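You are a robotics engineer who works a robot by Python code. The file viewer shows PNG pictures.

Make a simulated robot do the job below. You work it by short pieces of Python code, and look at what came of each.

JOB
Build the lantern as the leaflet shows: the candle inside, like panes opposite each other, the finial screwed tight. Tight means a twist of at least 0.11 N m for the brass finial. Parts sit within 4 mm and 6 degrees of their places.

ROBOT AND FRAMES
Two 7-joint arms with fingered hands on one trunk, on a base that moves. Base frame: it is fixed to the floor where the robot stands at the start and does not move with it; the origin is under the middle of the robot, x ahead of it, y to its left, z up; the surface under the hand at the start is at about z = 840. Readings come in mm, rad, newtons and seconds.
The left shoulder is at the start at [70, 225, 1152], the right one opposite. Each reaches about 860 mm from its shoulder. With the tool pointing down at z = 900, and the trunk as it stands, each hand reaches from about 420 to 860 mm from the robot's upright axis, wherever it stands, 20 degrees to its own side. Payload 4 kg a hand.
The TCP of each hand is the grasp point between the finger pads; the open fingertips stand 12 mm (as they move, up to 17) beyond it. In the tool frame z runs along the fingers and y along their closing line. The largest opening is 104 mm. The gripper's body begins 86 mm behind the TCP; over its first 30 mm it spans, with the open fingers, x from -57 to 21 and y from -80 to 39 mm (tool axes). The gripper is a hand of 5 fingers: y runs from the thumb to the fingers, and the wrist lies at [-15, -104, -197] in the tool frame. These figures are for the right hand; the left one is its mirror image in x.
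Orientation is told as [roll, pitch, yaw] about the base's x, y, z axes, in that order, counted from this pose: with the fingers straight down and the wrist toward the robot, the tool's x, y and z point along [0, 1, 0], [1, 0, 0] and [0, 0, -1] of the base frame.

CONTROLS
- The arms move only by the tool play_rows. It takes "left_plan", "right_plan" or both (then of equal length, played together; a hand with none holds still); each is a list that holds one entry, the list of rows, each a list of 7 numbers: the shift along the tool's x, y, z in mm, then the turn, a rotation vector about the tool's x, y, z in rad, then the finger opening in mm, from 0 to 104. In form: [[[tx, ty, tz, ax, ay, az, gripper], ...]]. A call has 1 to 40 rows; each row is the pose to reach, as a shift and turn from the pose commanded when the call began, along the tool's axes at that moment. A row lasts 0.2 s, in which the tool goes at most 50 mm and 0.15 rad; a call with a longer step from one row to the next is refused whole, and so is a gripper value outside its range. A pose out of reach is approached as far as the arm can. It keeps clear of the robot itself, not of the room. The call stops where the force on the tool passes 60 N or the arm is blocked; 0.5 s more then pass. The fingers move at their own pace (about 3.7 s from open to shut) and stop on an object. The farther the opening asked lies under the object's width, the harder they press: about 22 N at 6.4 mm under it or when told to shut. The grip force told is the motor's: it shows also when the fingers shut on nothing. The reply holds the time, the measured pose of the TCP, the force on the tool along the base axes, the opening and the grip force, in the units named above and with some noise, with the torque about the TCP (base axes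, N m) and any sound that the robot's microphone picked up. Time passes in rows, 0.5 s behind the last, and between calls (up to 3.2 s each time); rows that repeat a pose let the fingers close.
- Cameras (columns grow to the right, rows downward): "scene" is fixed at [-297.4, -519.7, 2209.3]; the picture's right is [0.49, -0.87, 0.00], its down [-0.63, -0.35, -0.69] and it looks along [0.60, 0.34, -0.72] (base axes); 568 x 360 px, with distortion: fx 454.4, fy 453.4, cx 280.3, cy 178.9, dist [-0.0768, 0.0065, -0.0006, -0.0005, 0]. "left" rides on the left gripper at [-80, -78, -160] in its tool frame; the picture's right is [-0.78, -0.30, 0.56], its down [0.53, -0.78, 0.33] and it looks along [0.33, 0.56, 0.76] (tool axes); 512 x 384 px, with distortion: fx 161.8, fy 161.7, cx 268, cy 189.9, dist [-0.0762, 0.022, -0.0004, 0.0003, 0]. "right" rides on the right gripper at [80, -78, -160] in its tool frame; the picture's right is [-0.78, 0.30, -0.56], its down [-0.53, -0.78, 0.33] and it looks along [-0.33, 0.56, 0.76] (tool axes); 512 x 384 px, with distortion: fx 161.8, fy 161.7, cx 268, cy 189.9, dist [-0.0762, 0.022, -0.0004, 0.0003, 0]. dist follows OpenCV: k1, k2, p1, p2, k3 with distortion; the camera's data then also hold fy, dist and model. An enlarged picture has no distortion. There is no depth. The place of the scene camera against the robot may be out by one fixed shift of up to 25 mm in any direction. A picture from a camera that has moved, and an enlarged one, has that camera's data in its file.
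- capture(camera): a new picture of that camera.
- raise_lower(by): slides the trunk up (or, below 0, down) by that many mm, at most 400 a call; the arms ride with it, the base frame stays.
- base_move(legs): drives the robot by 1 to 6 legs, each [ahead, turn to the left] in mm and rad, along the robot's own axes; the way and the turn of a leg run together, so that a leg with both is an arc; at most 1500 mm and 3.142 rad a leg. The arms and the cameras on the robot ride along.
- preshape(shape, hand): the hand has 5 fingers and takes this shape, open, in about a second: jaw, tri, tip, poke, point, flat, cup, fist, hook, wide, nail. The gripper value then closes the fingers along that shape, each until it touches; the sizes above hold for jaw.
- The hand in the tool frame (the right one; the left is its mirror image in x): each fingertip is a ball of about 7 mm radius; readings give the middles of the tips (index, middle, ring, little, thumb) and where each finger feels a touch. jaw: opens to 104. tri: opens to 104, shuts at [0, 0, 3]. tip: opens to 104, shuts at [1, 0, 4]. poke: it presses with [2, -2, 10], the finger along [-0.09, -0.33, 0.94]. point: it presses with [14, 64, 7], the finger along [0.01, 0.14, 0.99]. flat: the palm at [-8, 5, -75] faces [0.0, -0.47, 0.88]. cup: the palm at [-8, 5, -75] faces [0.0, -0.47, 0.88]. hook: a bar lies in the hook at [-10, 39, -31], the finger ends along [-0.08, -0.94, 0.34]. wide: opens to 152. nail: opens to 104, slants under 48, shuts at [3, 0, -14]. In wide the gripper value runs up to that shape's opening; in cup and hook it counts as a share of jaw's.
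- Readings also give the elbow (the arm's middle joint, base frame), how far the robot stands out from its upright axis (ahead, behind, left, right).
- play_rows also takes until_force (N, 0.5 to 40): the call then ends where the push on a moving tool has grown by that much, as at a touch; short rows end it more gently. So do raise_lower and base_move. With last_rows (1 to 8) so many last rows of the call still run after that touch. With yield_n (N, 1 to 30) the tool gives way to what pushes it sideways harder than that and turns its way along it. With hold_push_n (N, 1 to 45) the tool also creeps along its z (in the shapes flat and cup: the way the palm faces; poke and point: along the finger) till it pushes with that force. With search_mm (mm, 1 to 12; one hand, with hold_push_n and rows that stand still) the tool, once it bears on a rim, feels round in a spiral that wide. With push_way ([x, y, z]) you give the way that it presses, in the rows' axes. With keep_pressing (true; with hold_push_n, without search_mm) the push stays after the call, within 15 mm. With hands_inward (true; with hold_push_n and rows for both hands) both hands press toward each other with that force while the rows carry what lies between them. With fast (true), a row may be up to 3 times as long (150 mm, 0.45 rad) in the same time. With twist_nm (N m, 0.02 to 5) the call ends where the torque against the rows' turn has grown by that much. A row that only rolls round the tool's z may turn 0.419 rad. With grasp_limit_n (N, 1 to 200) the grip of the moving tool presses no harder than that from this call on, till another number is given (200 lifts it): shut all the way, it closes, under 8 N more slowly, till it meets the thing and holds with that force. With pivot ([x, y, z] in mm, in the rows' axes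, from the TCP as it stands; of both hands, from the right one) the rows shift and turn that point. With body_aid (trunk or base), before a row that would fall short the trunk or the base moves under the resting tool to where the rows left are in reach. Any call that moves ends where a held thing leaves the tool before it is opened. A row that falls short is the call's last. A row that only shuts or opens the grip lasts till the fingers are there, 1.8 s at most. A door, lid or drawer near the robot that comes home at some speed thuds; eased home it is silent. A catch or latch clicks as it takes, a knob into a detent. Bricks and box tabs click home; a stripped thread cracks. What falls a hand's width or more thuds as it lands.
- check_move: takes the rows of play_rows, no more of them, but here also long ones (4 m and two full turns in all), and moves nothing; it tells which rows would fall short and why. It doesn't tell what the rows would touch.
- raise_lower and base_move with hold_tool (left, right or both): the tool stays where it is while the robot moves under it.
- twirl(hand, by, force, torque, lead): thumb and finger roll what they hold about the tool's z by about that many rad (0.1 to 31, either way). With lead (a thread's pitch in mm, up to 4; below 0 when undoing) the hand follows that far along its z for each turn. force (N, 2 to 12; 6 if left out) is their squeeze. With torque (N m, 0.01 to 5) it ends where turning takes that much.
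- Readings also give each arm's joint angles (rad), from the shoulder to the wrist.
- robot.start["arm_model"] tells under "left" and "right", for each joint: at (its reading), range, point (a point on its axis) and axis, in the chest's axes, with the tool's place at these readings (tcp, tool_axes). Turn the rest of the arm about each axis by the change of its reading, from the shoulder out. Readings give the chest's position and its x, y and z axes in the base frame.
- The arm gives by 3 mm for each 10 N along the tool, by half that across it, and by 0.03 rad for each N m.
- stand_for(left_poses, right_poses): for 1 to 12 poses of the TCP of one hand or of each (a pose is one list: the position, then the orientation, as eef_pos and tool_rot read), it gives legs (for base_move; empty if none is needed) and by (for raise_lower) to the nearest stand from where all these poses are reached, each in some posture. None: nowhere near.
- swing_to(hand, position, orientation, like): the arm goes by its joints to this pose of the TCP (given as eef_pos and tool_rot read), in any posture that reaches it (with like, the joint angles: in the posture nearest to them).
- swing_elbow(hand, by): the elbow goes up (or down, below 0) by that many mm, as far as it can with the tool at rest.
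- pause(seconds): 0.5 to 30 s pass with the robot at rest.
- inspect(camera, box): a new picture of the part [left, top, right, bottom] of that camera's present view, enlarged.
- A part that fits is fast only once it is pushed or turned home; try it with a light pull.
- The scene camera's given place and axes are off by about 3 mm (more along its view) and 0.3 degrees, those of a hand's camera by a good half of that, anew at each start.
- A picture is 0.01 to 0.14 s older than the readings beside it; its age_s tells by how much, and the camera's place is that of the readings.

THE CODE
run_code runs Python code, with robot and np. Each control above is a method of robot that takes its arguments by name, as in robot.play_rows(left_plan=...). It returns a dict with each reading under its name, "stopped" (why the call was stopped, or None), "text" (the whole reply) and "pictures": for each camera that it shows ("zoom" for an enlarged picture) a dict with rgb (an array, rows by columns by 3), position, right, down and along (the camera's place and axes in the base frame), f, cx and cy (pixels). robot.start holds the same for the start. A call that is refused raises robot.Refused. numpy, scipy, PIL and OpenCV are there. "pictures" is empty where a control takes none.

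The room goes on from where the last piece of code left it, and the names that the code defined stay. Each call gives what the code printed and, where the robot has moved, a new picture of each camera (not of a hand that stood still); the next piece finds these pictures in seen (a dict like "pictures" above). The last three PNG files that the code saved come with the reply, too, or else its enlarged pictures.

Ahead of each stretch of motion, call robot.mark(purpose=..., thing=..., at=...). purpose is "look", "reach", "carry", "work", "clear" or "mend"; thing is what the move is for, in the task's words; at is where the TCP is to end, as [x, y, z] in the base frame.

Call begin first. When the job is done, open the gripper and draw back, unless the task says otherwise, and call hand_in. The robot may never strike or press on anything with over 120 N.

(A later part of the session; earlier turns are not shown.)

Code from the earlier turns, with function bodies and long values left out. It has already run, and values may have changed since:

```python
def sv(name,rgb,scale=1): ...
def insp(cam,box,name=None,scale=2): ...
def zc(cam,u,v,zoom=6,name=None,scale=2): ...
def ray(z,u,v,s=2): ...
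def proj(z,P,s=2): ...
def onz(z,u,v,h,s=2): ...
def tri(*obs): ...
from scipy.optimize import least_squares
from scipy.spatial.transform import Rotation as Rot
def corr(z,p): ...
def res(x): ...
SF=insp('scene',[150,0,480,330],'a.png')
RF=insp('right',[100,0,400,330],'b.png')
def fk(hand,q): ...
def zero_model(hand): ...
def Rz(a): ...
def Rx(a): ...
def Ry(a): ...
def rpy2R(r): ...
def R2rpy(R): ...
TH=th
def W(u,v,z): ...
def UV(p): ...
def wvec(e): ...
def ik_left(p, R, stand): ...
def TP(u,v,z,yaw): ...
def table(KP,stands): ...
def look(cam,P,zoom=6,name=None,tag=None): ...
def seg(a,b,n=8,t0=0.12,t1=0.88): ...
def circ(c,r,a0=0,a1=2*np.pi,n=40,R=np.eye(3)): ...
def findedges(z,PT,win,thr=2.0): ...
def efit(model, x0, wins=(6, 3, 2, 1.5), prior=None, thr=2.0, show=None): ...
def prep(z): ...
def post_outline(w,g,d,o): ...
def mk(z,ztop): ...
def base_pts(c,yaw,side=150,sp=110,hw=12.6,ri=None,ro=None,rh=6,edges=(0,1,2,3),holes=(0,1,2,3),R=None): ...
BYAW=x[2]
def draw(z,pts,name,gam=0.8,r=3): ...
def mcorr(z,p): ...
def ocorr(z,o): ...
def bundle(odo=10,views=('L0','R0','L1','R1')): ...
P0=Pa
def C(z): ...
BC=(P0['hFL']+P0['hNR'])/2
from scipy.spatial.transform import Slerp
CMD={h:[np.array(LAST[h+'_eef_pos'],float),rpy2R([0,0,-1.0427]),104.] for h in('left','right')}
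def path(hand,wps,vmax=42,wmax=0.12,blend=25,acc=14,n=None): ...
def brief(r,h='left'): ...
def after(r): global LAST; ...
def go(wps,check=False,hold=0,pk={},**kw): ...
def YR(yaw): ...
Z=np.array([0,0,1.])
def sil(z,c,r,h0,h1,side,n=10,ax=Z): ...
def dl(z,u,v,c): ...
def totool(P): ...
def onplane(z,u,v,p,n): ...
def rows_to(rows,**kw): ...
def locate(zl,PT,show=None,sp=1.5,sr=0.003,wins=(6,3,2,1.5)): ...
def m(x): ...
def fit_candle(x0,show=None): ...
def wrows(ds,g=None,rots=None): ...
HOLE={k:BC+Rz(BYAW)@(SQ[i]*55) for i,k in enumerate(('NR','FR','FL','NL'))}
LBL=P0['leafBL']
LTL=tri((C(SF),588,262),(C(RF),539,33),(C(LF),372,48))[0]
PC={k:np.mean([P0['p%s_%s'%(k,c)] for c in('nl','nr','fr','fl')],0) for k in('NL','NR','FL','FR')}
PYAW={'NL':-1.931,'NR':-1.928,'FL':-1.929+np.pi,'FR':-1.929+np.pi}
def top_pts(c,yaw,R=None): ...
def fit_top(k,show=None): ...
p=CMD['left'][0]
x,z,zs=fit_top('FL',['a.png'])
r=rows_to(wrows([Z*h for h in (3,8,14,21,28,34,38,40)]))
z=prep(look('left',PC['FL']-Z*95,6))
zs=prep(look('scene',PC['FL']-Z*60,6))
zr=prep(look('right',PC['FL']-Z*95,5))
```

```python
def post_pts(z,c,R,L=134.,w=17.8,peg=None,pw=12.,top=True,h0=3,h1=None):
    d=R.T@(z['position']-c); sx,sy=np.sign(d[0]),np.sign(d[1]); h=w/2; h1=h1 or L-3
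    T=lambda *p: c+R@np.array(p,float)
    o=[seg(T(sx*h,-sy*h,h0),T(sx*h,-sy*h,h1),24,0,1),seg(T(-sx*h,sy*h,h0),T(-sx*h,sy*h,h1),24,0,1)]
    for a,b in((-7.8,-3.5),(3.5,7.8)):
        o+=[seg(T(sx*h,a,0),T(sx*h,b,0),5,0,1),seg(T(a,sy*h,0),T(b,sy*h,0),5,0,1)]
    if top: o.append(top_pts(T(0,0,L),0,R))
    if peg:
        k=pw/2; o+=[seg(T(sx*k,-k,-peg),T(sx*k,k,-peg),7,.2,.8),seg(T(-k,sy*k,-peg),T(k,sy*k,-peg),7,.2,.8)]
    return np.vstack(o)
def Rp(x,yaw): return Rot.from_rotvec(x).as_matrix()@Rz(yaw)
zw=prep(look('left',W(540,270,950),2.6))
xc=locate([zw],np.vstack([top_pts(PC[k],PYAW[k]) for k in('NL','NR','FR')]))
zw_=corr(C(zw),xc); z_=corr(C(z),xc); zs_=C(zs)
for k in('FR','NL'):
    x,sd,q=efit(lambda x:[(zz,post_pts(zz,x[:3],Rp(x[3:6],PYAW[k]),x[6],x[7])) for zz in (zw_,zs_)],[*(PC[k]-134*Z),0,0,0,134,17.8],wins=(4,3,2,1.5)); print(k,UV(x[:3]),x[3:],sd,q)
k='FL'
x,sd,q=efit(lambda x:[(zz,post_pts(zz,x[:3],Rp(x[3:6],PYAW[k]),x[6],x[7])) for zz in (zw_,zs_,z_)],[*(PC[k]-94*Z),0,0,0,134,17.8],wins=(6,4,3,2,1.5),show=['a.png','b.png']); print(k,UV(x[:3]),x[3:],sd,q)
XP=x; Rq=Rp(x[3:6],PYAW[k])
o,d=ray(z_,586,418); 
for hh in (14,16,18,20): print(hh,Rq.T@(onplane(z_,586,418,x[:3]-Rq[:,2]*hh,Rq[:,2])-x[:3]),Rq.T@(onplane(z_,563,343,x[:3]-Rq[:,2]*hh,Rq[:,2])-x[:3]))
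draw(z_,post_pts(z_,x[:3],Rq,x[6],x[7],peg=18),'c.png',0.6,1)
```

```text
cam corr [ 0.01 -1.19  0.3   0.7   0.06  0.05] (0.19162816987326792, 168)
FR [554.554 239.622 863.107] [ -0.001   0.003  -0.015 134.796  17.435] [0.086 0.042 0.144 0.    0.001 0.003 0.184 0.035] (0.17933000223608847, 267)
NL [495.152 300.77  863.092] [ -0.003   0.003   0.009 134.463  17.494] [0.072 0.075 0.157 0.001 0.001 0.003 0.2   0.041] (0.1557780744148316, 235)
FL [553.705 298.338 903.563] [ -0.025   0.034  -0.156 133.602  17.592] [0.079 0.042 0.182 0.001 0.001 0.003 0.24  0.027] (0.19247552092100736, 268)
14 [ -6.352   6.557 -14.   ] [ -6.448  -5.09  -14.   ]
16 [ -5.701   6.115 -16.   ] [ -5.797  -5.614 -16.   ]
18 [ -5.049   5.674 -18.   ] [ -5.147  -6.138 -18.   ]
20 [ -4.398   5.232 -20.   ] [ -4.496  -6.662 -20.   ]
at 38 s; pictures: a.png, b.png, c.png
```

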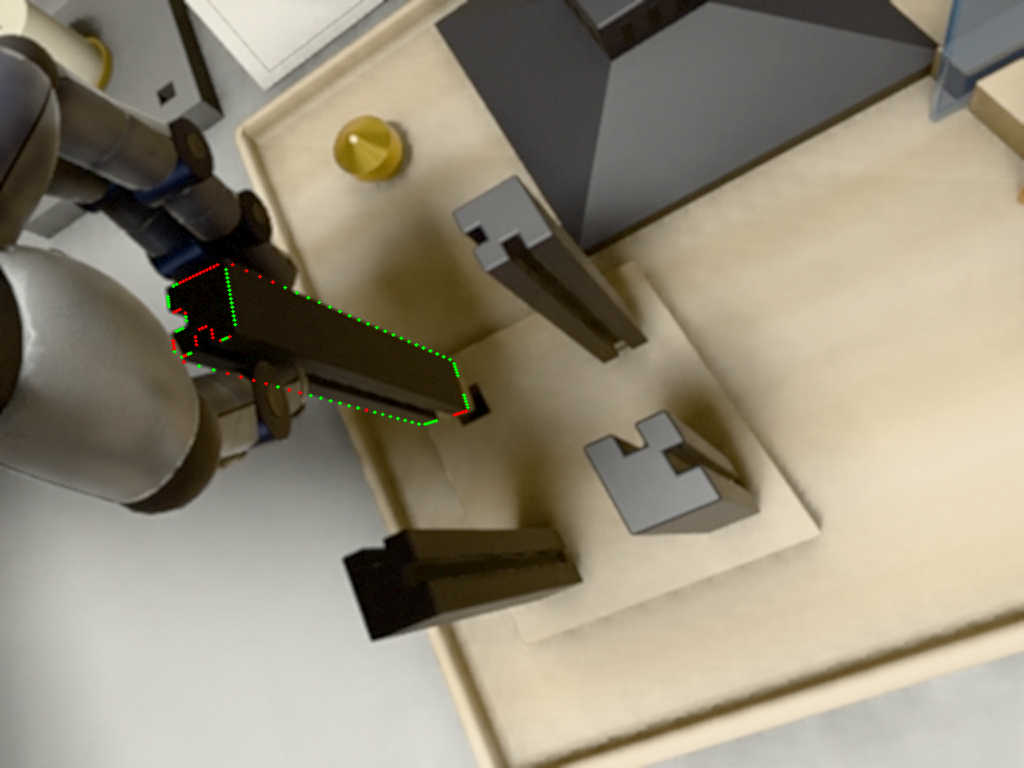

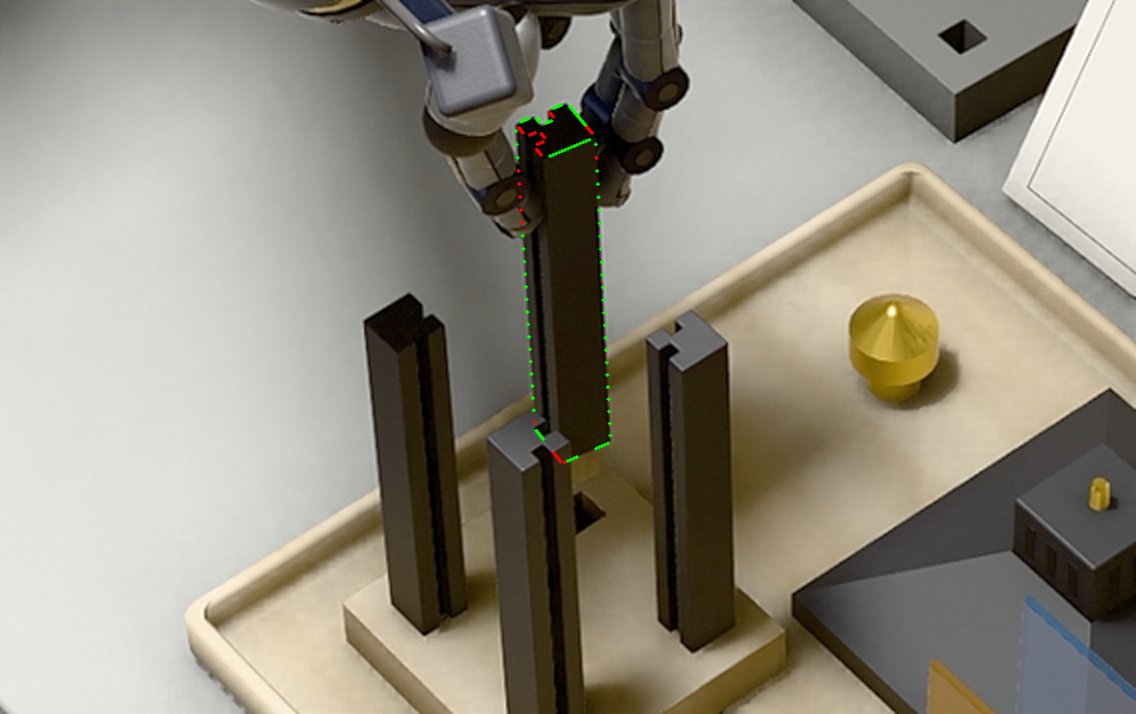

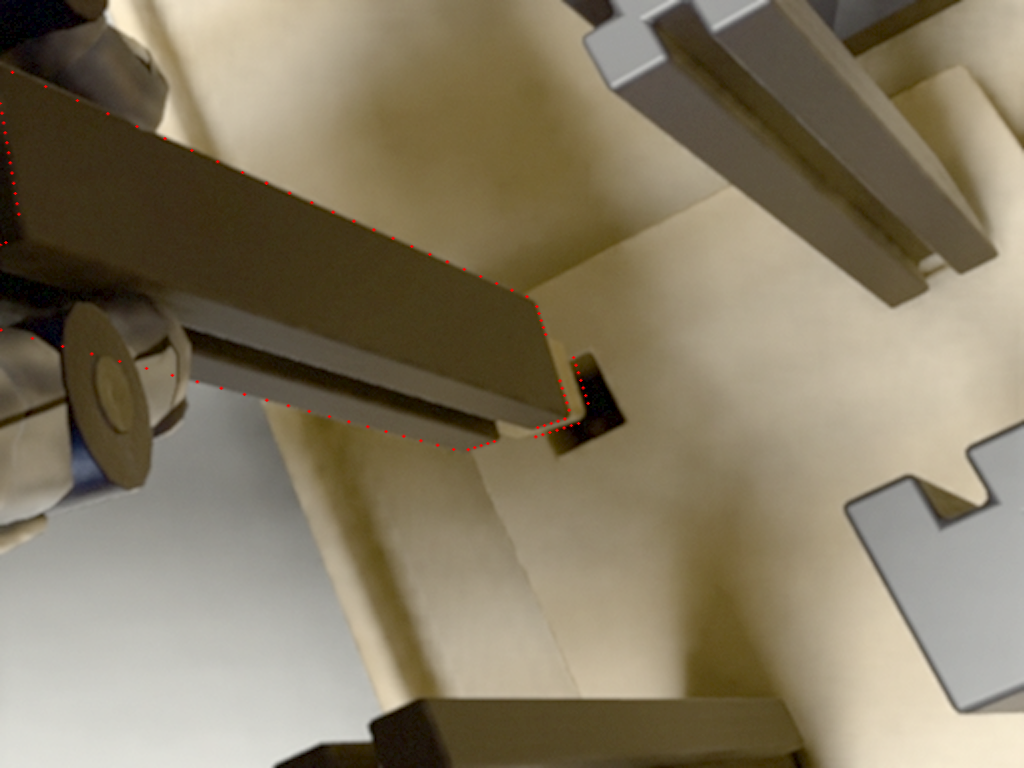

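```python
def toolfor(c,Rq,cd,Rd):
    p,R,_=CMD['left']; D=Rd@Rq.T; return cd+D@(p-c),D@R
TYAW={'NR':BYAW,'FR':BYAW+np.pi/2,'FL':BYAW+np.pi,'NL':BYAW-np.pi/2}
def inhand(c,Rq):
    p,R,_=CMD['left']; return R.T@(c-p),R.T@Rq
def fromhand(ih):
    p,R,_=CMD['left']; return p+R@ih[0],R@ih[1]
IH=inhand(XP[:3],Rq)
pt,Rt=toolfor(XP[:3],Rq,HOLE['FR']+Z*26,Rz(TYAW['FR'])); print(UV(pt),np.degrees(R2rpy(Rz(-TH)@Rt)))
r=go([(pt+W(-170,2,22),Rt),(pt+W(0,0,20),),(pt,)],pk=dict(blend=30,vmax=38,acc=10))
zb=prep(look('left',BC+W(10,-25,30),2.2,'a.png')); z=prep(look('left',HOLE['FR']+Z*70,4.5)); draw(z,None,'b.png',0.6); zs=prep(look('scene',HOLE['FR']+W(-30,30,55),6)); draw(zs,None,'c.png',0.6)
```

```text
[ 902.442  373.077 1004.553] [ 1.916 -1.471  6.32 ]
t 41.6 stop None | uvz [ 902.5  374.4 1003.1] cmd [ 902.4  373.1 1004.6] rpy [ 1.78 -1.38  5.93] F [-0.1, 0.8, 0.4] T [0.03, -0.03, -0.01] gap 9.3 grip 9.1
   q [1.25, 0.859, -1.257, 1.1, 0.742, -1.232, 1.126] elb [ 586.  606. 1212.] tips [[-10.4, 11.6, 4.9], [8.9, 10.8, 3.1], [25.0, -3.8, -66.3], [36.1, -5.2, -70.9], [0.8, -13.6, 3.0]]
   + left_touch [[-8.3, 7.8, 3.9], [4.4, 8.7, 3.4], None, None, [-1.8, -9.5, 3.0]]
   + left joints allow a turn about the tool's z of [1.396, -0.873]
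at 42 s; pictures: scene, left, a.png, b.png, c.png
```

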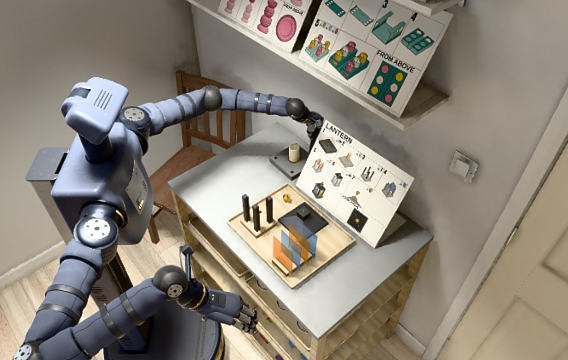

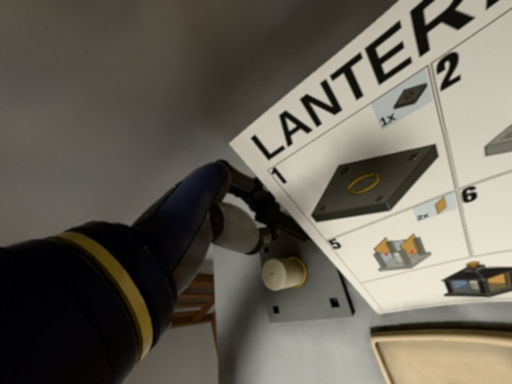

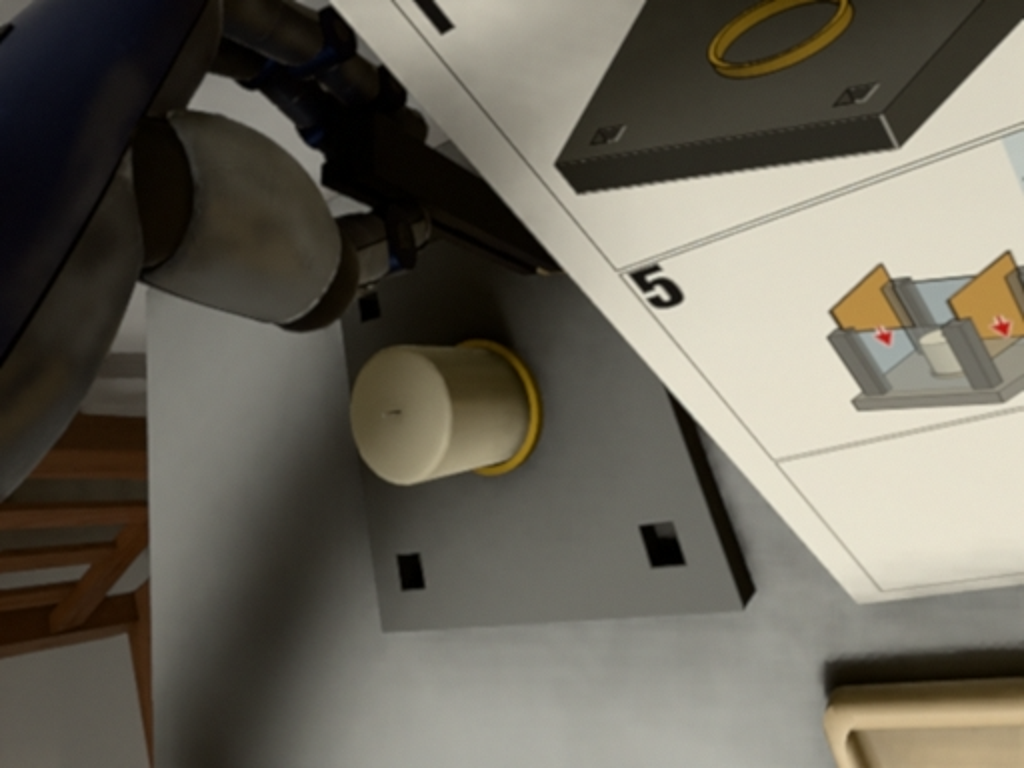

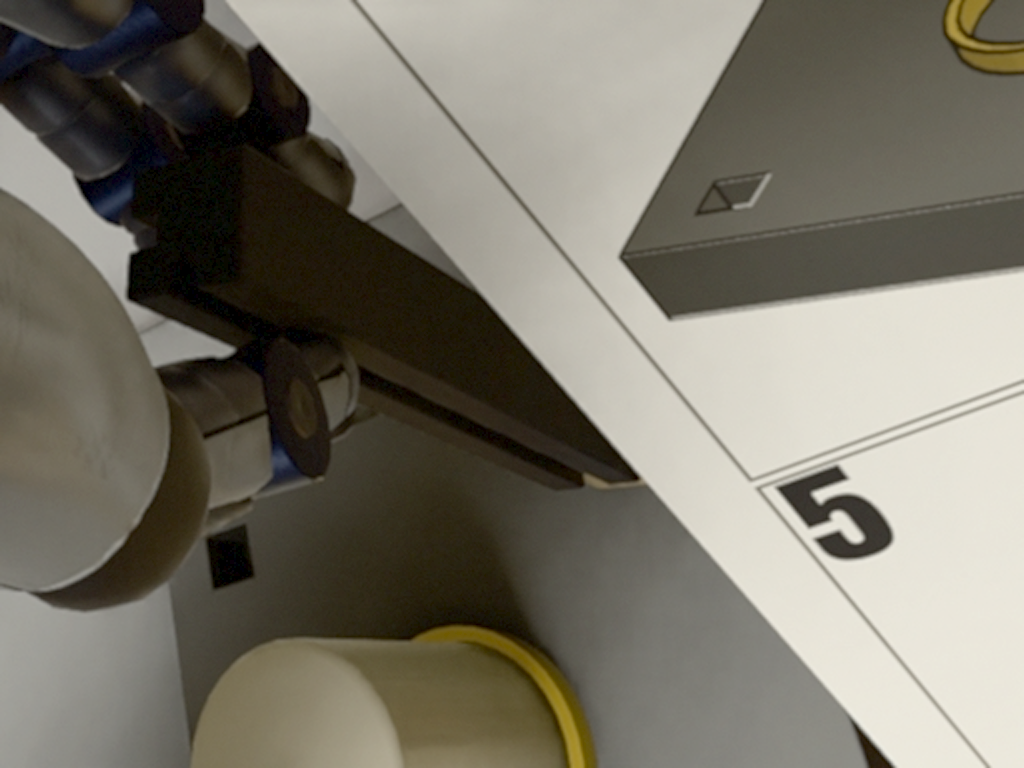

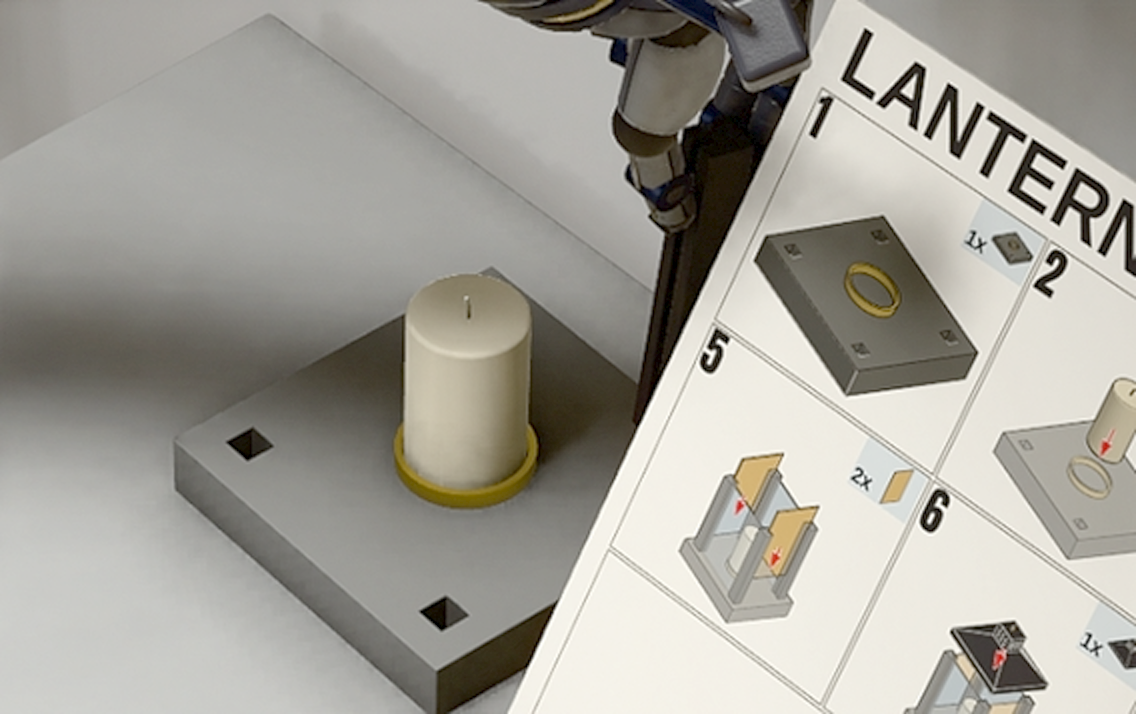

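```python
LTR=tri((C(SF),779,386),(C(RF),737,318))[0]
def leaf_hides(z,PT,marg=2.5):
    n=np.cross(LTL-LBL,LTR-LTL); n/=np.linalg.norm(n); o=z['position']; D=PT[:,:3]-o
    t=((LBL-o)@n)/(D@n); Q=o+D*t[:,None]; ev=(LTR-LTL)/np.linalg.norm(LTR-LTL); eu=(LTL-LBL)/np.linalg.norm(LTL-LBL)
    return (t>0)&(t<1)&((Q-LBL)@ev>-marg)&((Q-LTL)@eu<marg)
PTb=base_pts(BC,BYAW,edges=(0,2,3),holes=(0,2,3)); PTb=PTb[~leaf_hides(C(zb),PTb)]
xc=locate([zb,z],PTb,show=['a.png'])
z_=corr(C(z),xc); zb_=corr(C(zb),xc); zs_=C(zs)
# leaflet edge, refined
print([UV(onplane(z_,u,v,LBL,np.cross(LTL-LBL,LTR-LTL))) for u,v in((228,0),(640,478),(885,766))])
for g,nm,zz in ((0.4,'b.png',z_),(0.45,'c.png',zs_)):
    c,Rq=fromhand(IH); draw(zz,np.vstack([post_pts(zz,c,Rq,peg=16),base_pts(BC,BYAW,edges=(),holes=(1,))]),nm,g,1)
```

```text
cam corr [ 0.2   0.06 -0.03 -0.28  0.02  0.43] (0.17871726145601272, 123)
[array([ 895.7  ,  329.931, 1069.152]), array([ 860.826,  330.372, 1007.591]), array([831.106, 331.075, 955.139])]
at 42 s; pictures: a.png, b.png, c.png
```

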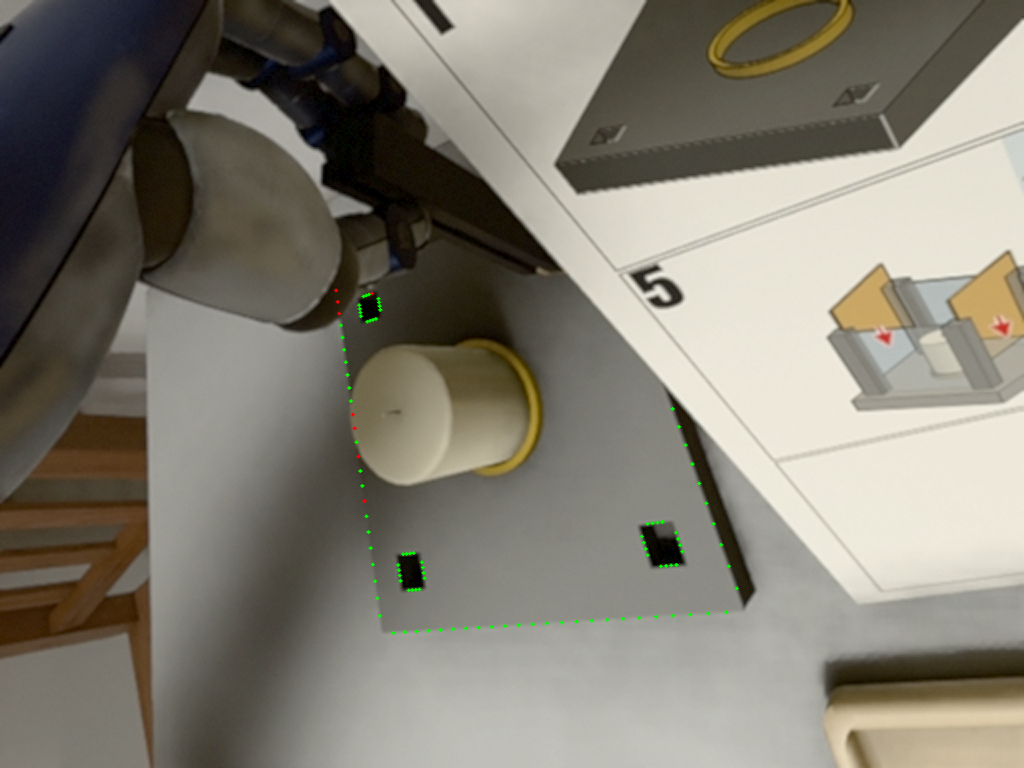

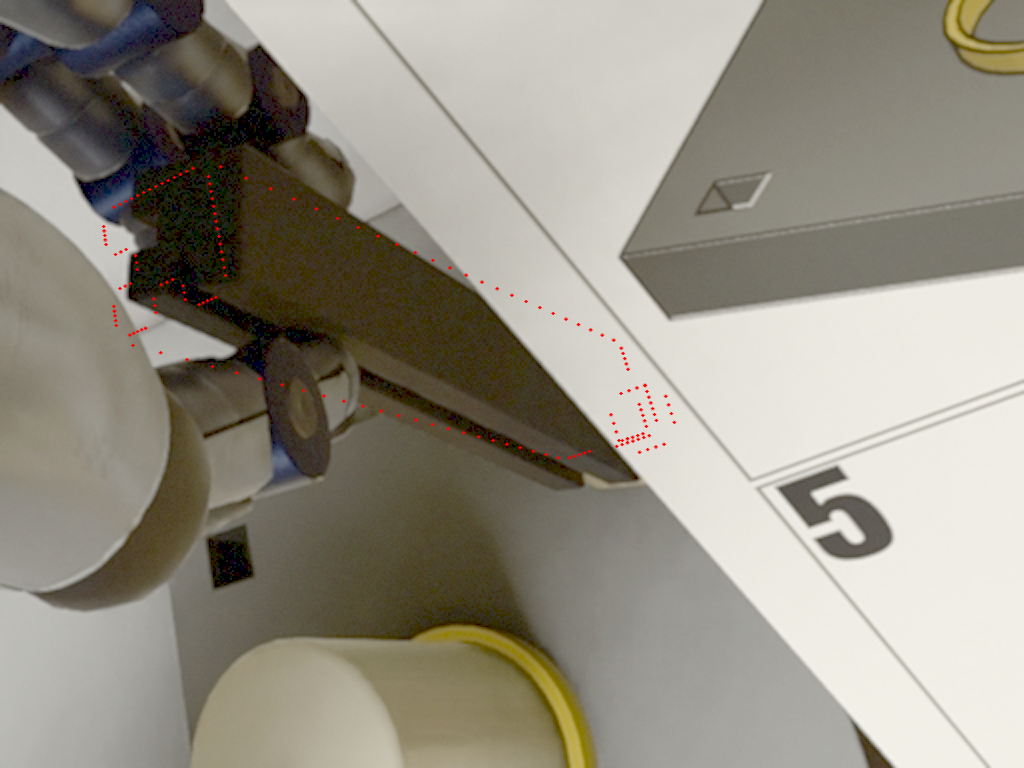

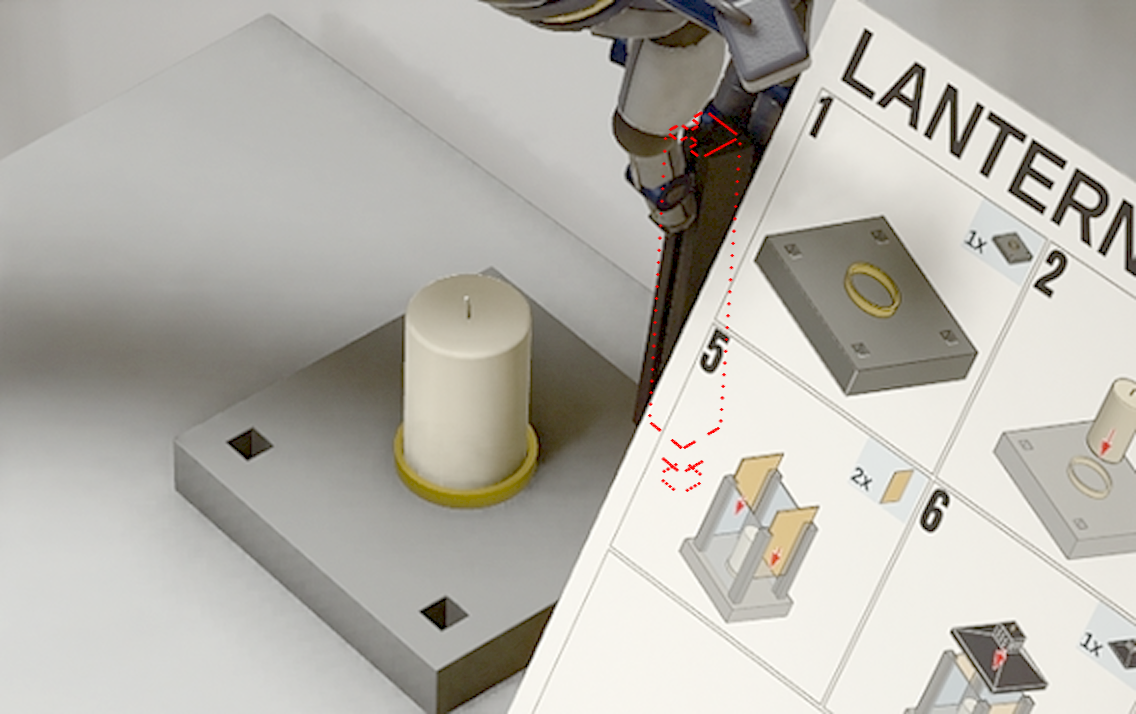

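```python
h=8.7; yaw=TYAW['FR']
cp=[((-h,-h,134),(243,143)),((-h,h,134),(238,282)),((h,h,134),(129,299)),((h,h,0),(557,490)),((2.3,h,0),(583,487))]
def rs(x):
    Rq=Rp(x[3:],yaw); o=[proj(z_,x[:3]+Rq@np.array(a))-b for a,b in cp]
    return np.r_[np.concatenate(o),(x[2]-c[2])/0.5]
so=least_squares(rs,np.r_[c,0,0,0]); print(UV(so.x[:3]-HOLE['FR']),np.degrees(Rz(-TH)@so.x[3:]),so.fun)
def fit_post(views,x0,yaw,show=None,wins=(5,3,2,1.5),peg=None):
    Rq=Rp(x0[3:],yaw); M=[]
    for zz in views:
        PT=post_pts(zz,x0[:3],Rq,134.3,17.55,peg=peg); M.append(~leaf_hides(zz,PT))
    x,sd,q=efit(lambda x:[(zz,post_pts(zz,x[:3],Rp(x[3:],yaw),134.3,17.55,peg=peg)[m]) for zz,m in zip(views,M)],x0,wins=wins,show=show,thr=1.5)
    return x,sd,q
x,sd,q=fit_post([z_,zs_],so.x,yaw,['a.png','b.png']); print(UV(x[:3]-HOLE['FR']),np.degrees(Rz(-TH)@x[3:]),sd,q); XP=x
Rq=Rp(x[3:],yaw); pt,Rt=toolfor(XP[:3],Rq,HOLE['FR']+Z*22,Rz(TYAW['FR'])); print(UV(pt),np.degrees(R2rpy(Rz(-TH)@Rt)),UV(pt+Rt@[-80,-78,-160]))
ih=inhand(x[:3],Rq); print([ (ih[0]+ih[1]@[a,b,112]).round(1) for a,b in((-9,-9),(9,-9),(9,9),(0,9),(-9,9))])
```

```text
[-7.065  2.396 25.777] [  2.25    4.248 -11.329] [ 1.626  2.685  1.359 -3.179 -3.363  0.883 -2.453 -0.438  2.782  0.024 -0.446]
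[-7.     2.234 25.822] [  2.27    4.071 -10.137] [0.13  0.107 0.178 0.001 0.001 0.004] (0.20109290968029822, 116)
[ 901.325  375.892 1000.941] [-1.12  -5.005 16.634] [ 835.373  275.973 1155.053]
[array([-13.3,   6.3,   5.1]), array([ 3.7, 12.1,  5.3]), array([ 9.5, -4.8,  3.7]), array([ 1. , -7.7,  3.6]), array([ -7.5, -10.7,   3.6])]
at 42 s; pictures: a.png, b.png
```

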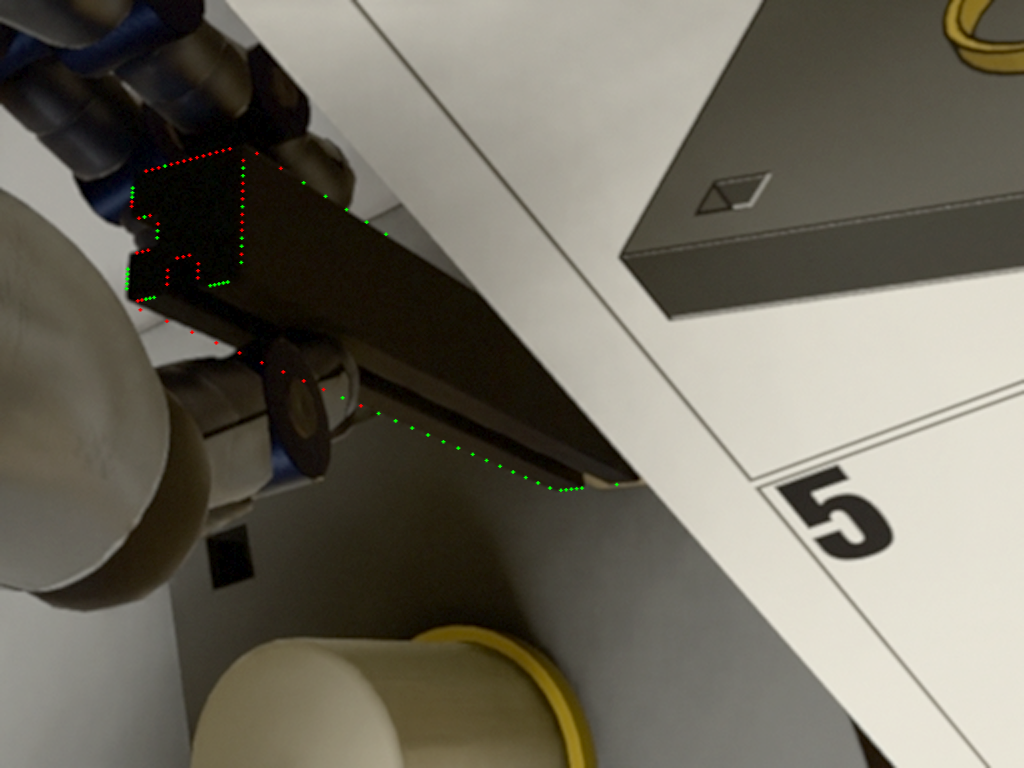

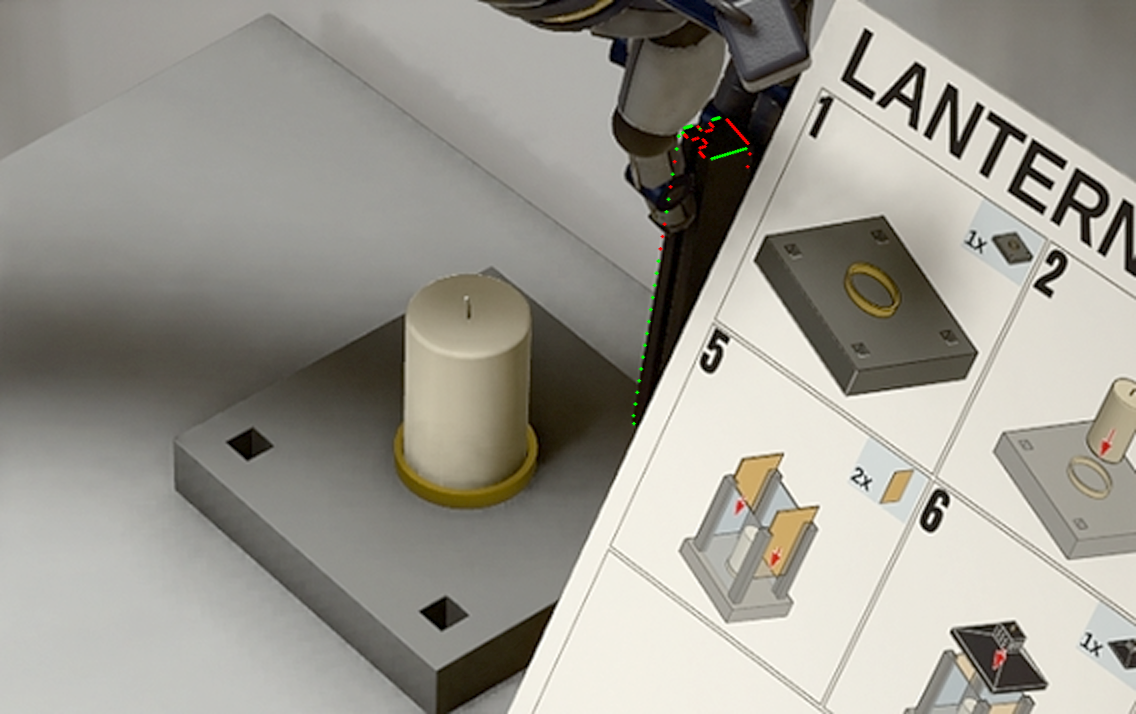

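```python
IH=inhand(XP[:3],Rq); IH0=IH
pt,Rt=toolfor(XP[:3],Rq,HOLE['NR']+Z*24,Rz(TYAW['NR'])); print(UV(pt),np.degrees(R2rpy(Rz(-TH)@Rt)))
robot.mark(purpose="mend",thing="post",at=(pt-Z*24).tolist())
p,R,_=CMD['left']; CMD['left'][2]=0
Rm=Slerp([0,1],Rot.from_matrix([R,Rt]))(0.38).as_matrix()
r=go([(W(835,377,1005),Rm),(pt,Rt)],pk=dict(blend=40,wmax=0.13,acc=12),grasp_limit_n=13)
def meas_post(k,edges=(0,2,3),holes=(0,1,2,3),show=('a.png','b.png','c.png'),wins=(14,9,6,3,2,1.5)):
    global IH,XP,z_,zs_,zb_
    c,Rq=fromhand(IH)
    zb=prep(look('left',(BC+HOLE[k])/2+Z*10,2.0)); z=prep(look('left',c+Z*45,4.5)); zs=prep(look('scene',HOLE[k]+Z*55,6))
    PTb=base_pts(BC,BYAW,edges=edges,holes=holes); PTb=PTb[~leaf_hides(C(zb),PTb)]
    xc=locate([zb,z],PTb,show=show[:1])
    z_=corr(C(z),xc); zb_=corr(C(zb),xc); zs_=C(zs)
    x0=np.r_[c,Rot.from_matrix(Rq@Rz(-TYAW[k])).as_rotvec()]
    x,sd,q=fit_post([z_,zs_],x0,TYAW[k],show[1:],wins=wins); XP=x; Rq=Rp(x[3:],TYAW[k])
    print('shoulder',UV(x[:3]-HOLE[k]).round(2),'tip',UV(x[:3]-16*Rq[:,2]-HOLE[k]).round(2),'rot deg',np.degrees(Rz(-TH)@x[3:]).round(2),q)
    ih=inhand(x[:3],Rq); print('in-hand change',(ih[0]-IH[0]).round(2),np.degrees(Rot.from_matrix(ih[1]@IH[1].T).as_rotvec()).round(2))
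    return ih
ih=meas_post('NR')
```

```text
[ 794.651  380.802 1002.941] [ -1.12   -5.005 -73.366]
t 44.9 stop None | uvz [ 794.7  381.4 1001.6] cmd [ 794.7  380.8 1002.9] rpy [ -1.32  -4.98 -73.37] F [-0.1, -0.2, -0.9] T [0.0, 0.0, 0.01] gap 9.8 grip 9.2
   q [1.073, 1.201, -1.159, 1.353, 1.843, -0.853, -0.634] elb [ 555.  716. 1223.] tips [[-9.4, 12.0, 4.5], [8.9, 10.8, 3.1], [25.0, -3.8, -66.3], [36.1, -5.2, -70.9], [0.6, -14.4, 3.1]]
   + left_touch [[-7.8, 8.1, 2.4], [4.1, 7.9, 3.3], None, None, [-2.1, -9.9, 3.9]]
   + left joints allow a turn about the tool's z of [1.222, -3.491]
cam corr [ 1.31  0.42 -1.75  0.81 -0.11  0.33] (0.16369423577623124, 140)
shoulder [ 0.13 -0.3  24.32] tip [ 0.17 -0.68  8.32] rot deg [-1.34 -0.13  2.32] (0.19464497005603487, 256)
in-hand change [ 0.03  0.36 -0.29] [-1.37 -0.05 -2.31]
at 45 s; pictures: scene, left, a.png, b.png, c.png
```

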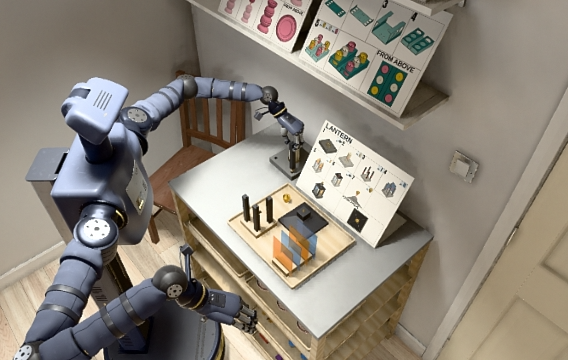

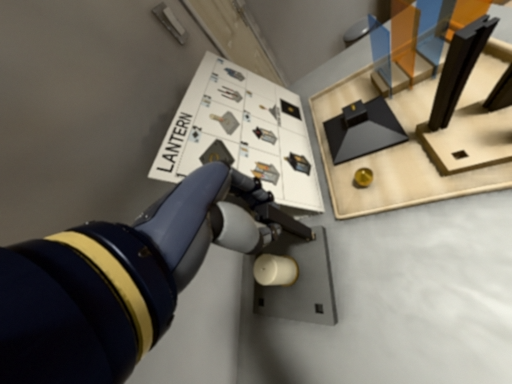

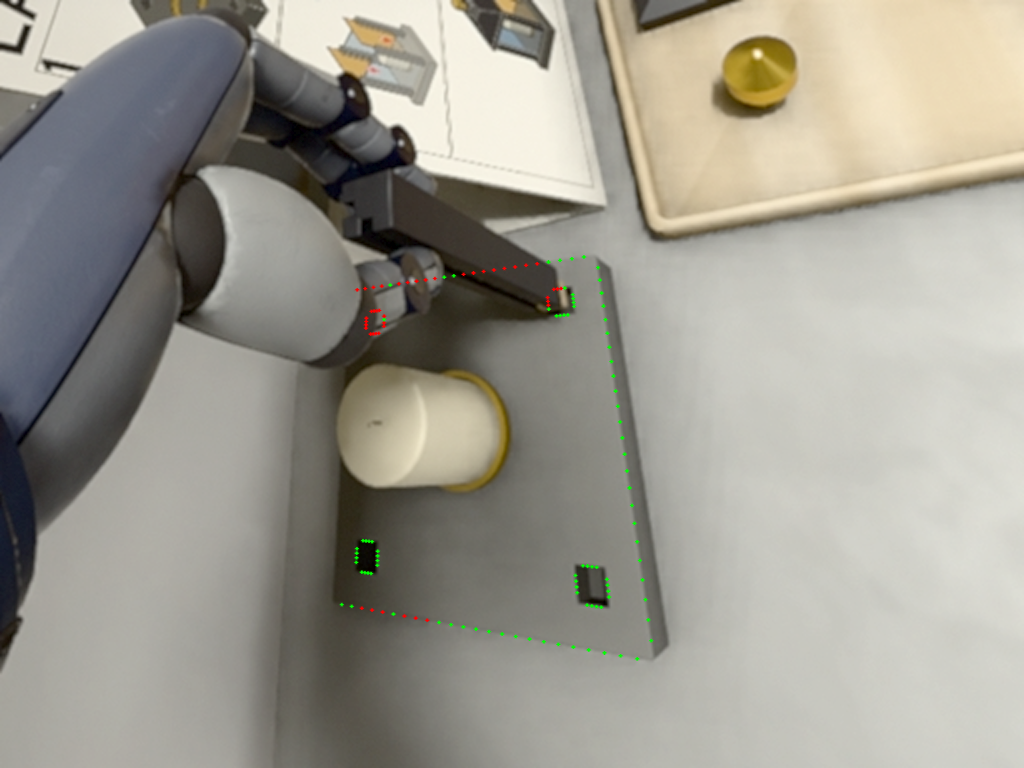

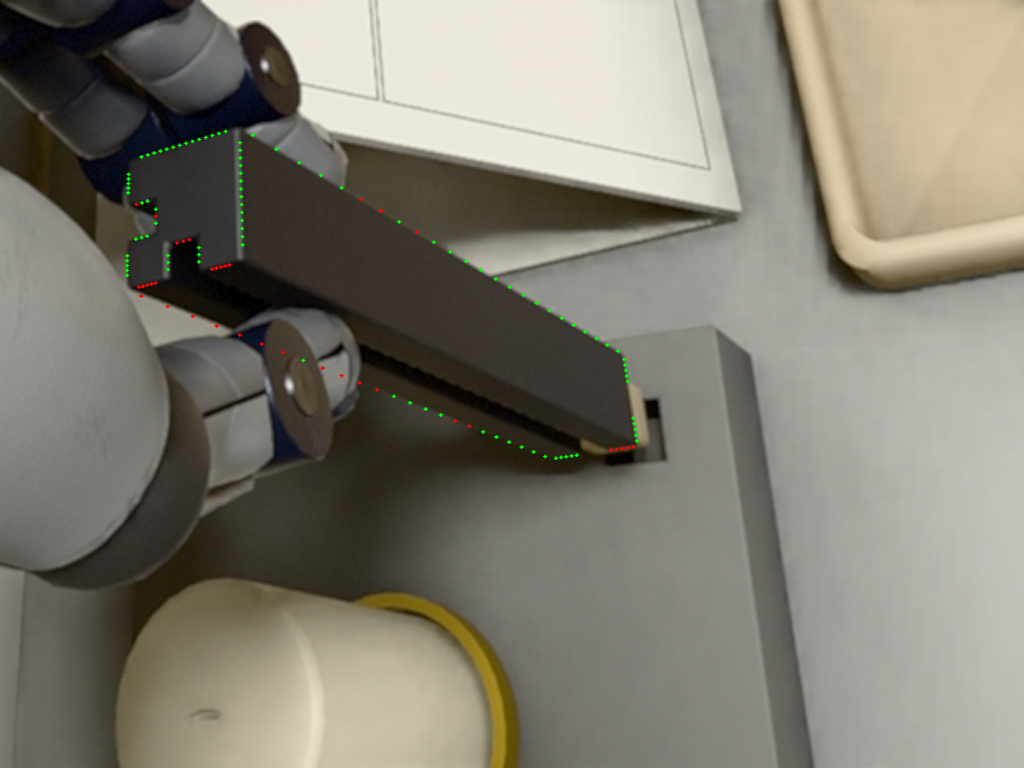

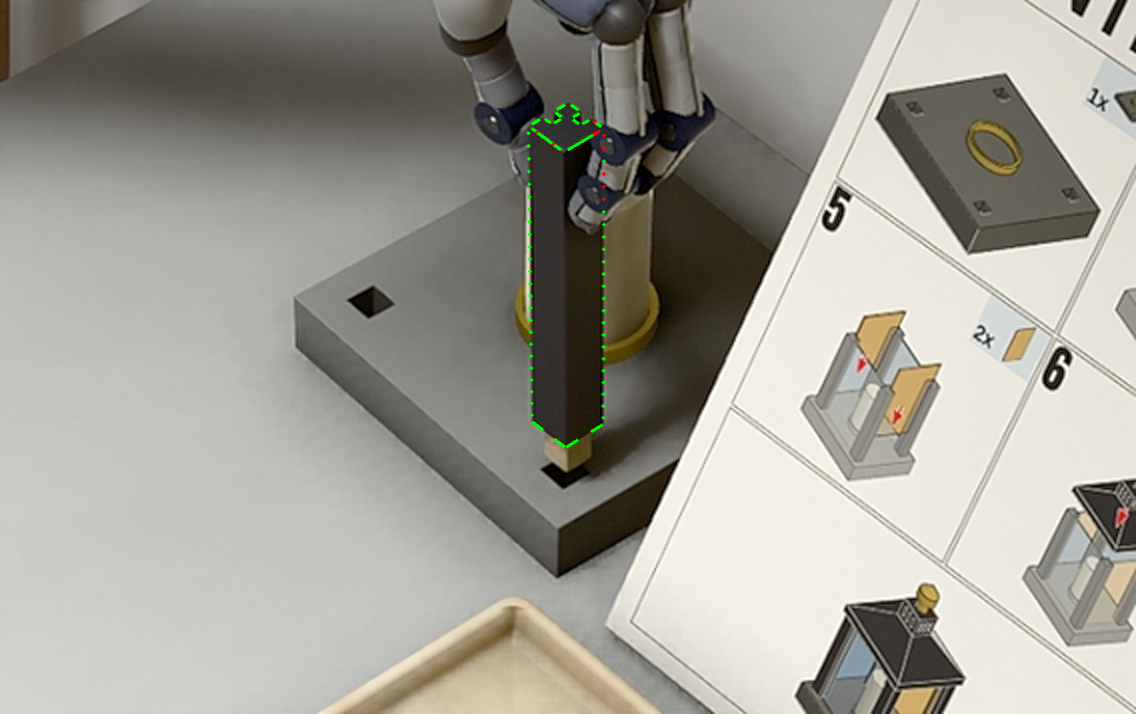

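```python
def align_post(k,h,gain=1.0):
    global IH
    Rq=Rp(XP[3:],TYAW[k]); IH=inhand(XP[:3],Rq)
    pt,Rt=toolfor(XP[:3],Rq,HOLE[k]+Z*h,Rz(TYAW[k]))
    return go([(pt,Rt)],pk=dict(acc=5))
robot.mark(purpose="carry",thing="post",at=(CMD['left'][0]-Z*24).tolist())
r=align_post('NR',18.5); ih=meas_post('NR',holes=(2,3),show=(None,'b.png','c.png'))
```

```text
t 46.1 stop None | uvz [795.1 378.6 997.1] cmd [794.8 378.3 997.1] rpy [ -0.86  -3.67 -75.78] F [0.8, 0.4, -0.4] T [0.0, 0.0, -0.01] gap 9.8 grip 9.0
   q [1.08, 1.173, -1.159, 1.321, 1.838, -0.89, -0.675] elb [ 560.  708. 1219.] tips [[-9.4, 12.0, 4.5], [8.9, 10.8, 3.1], [25.0, -3.8, -66.3], [36.1, -5.2, -70.9], [0.6, -14.4, 3.1]]
   + left_touch [[-7.7, 8.1, 4.4], [3.7, 8.5, 2.8], None, None, [-2.4, -9.7, 3.8]]
   + left joints allow a turn about the tool's z of [1.222, -3.491]
cam corr [ 1.71  0.79 -2.2   1.34  0.03 -0.42] (0.1263255904240315, 113)
shoulder [ 0.12 -0.24 19.2 ] tip [ 0.19 -0.2   3.2 ] rot deg [ 0.14 -0.23 -0.22] (0.1740295777724281, 254)
in-hand change [ 0.05  0.3  -0.68] [0.08 0.25 0.24]
at 46 s; pictures: scene, left, b.png, c.png
```

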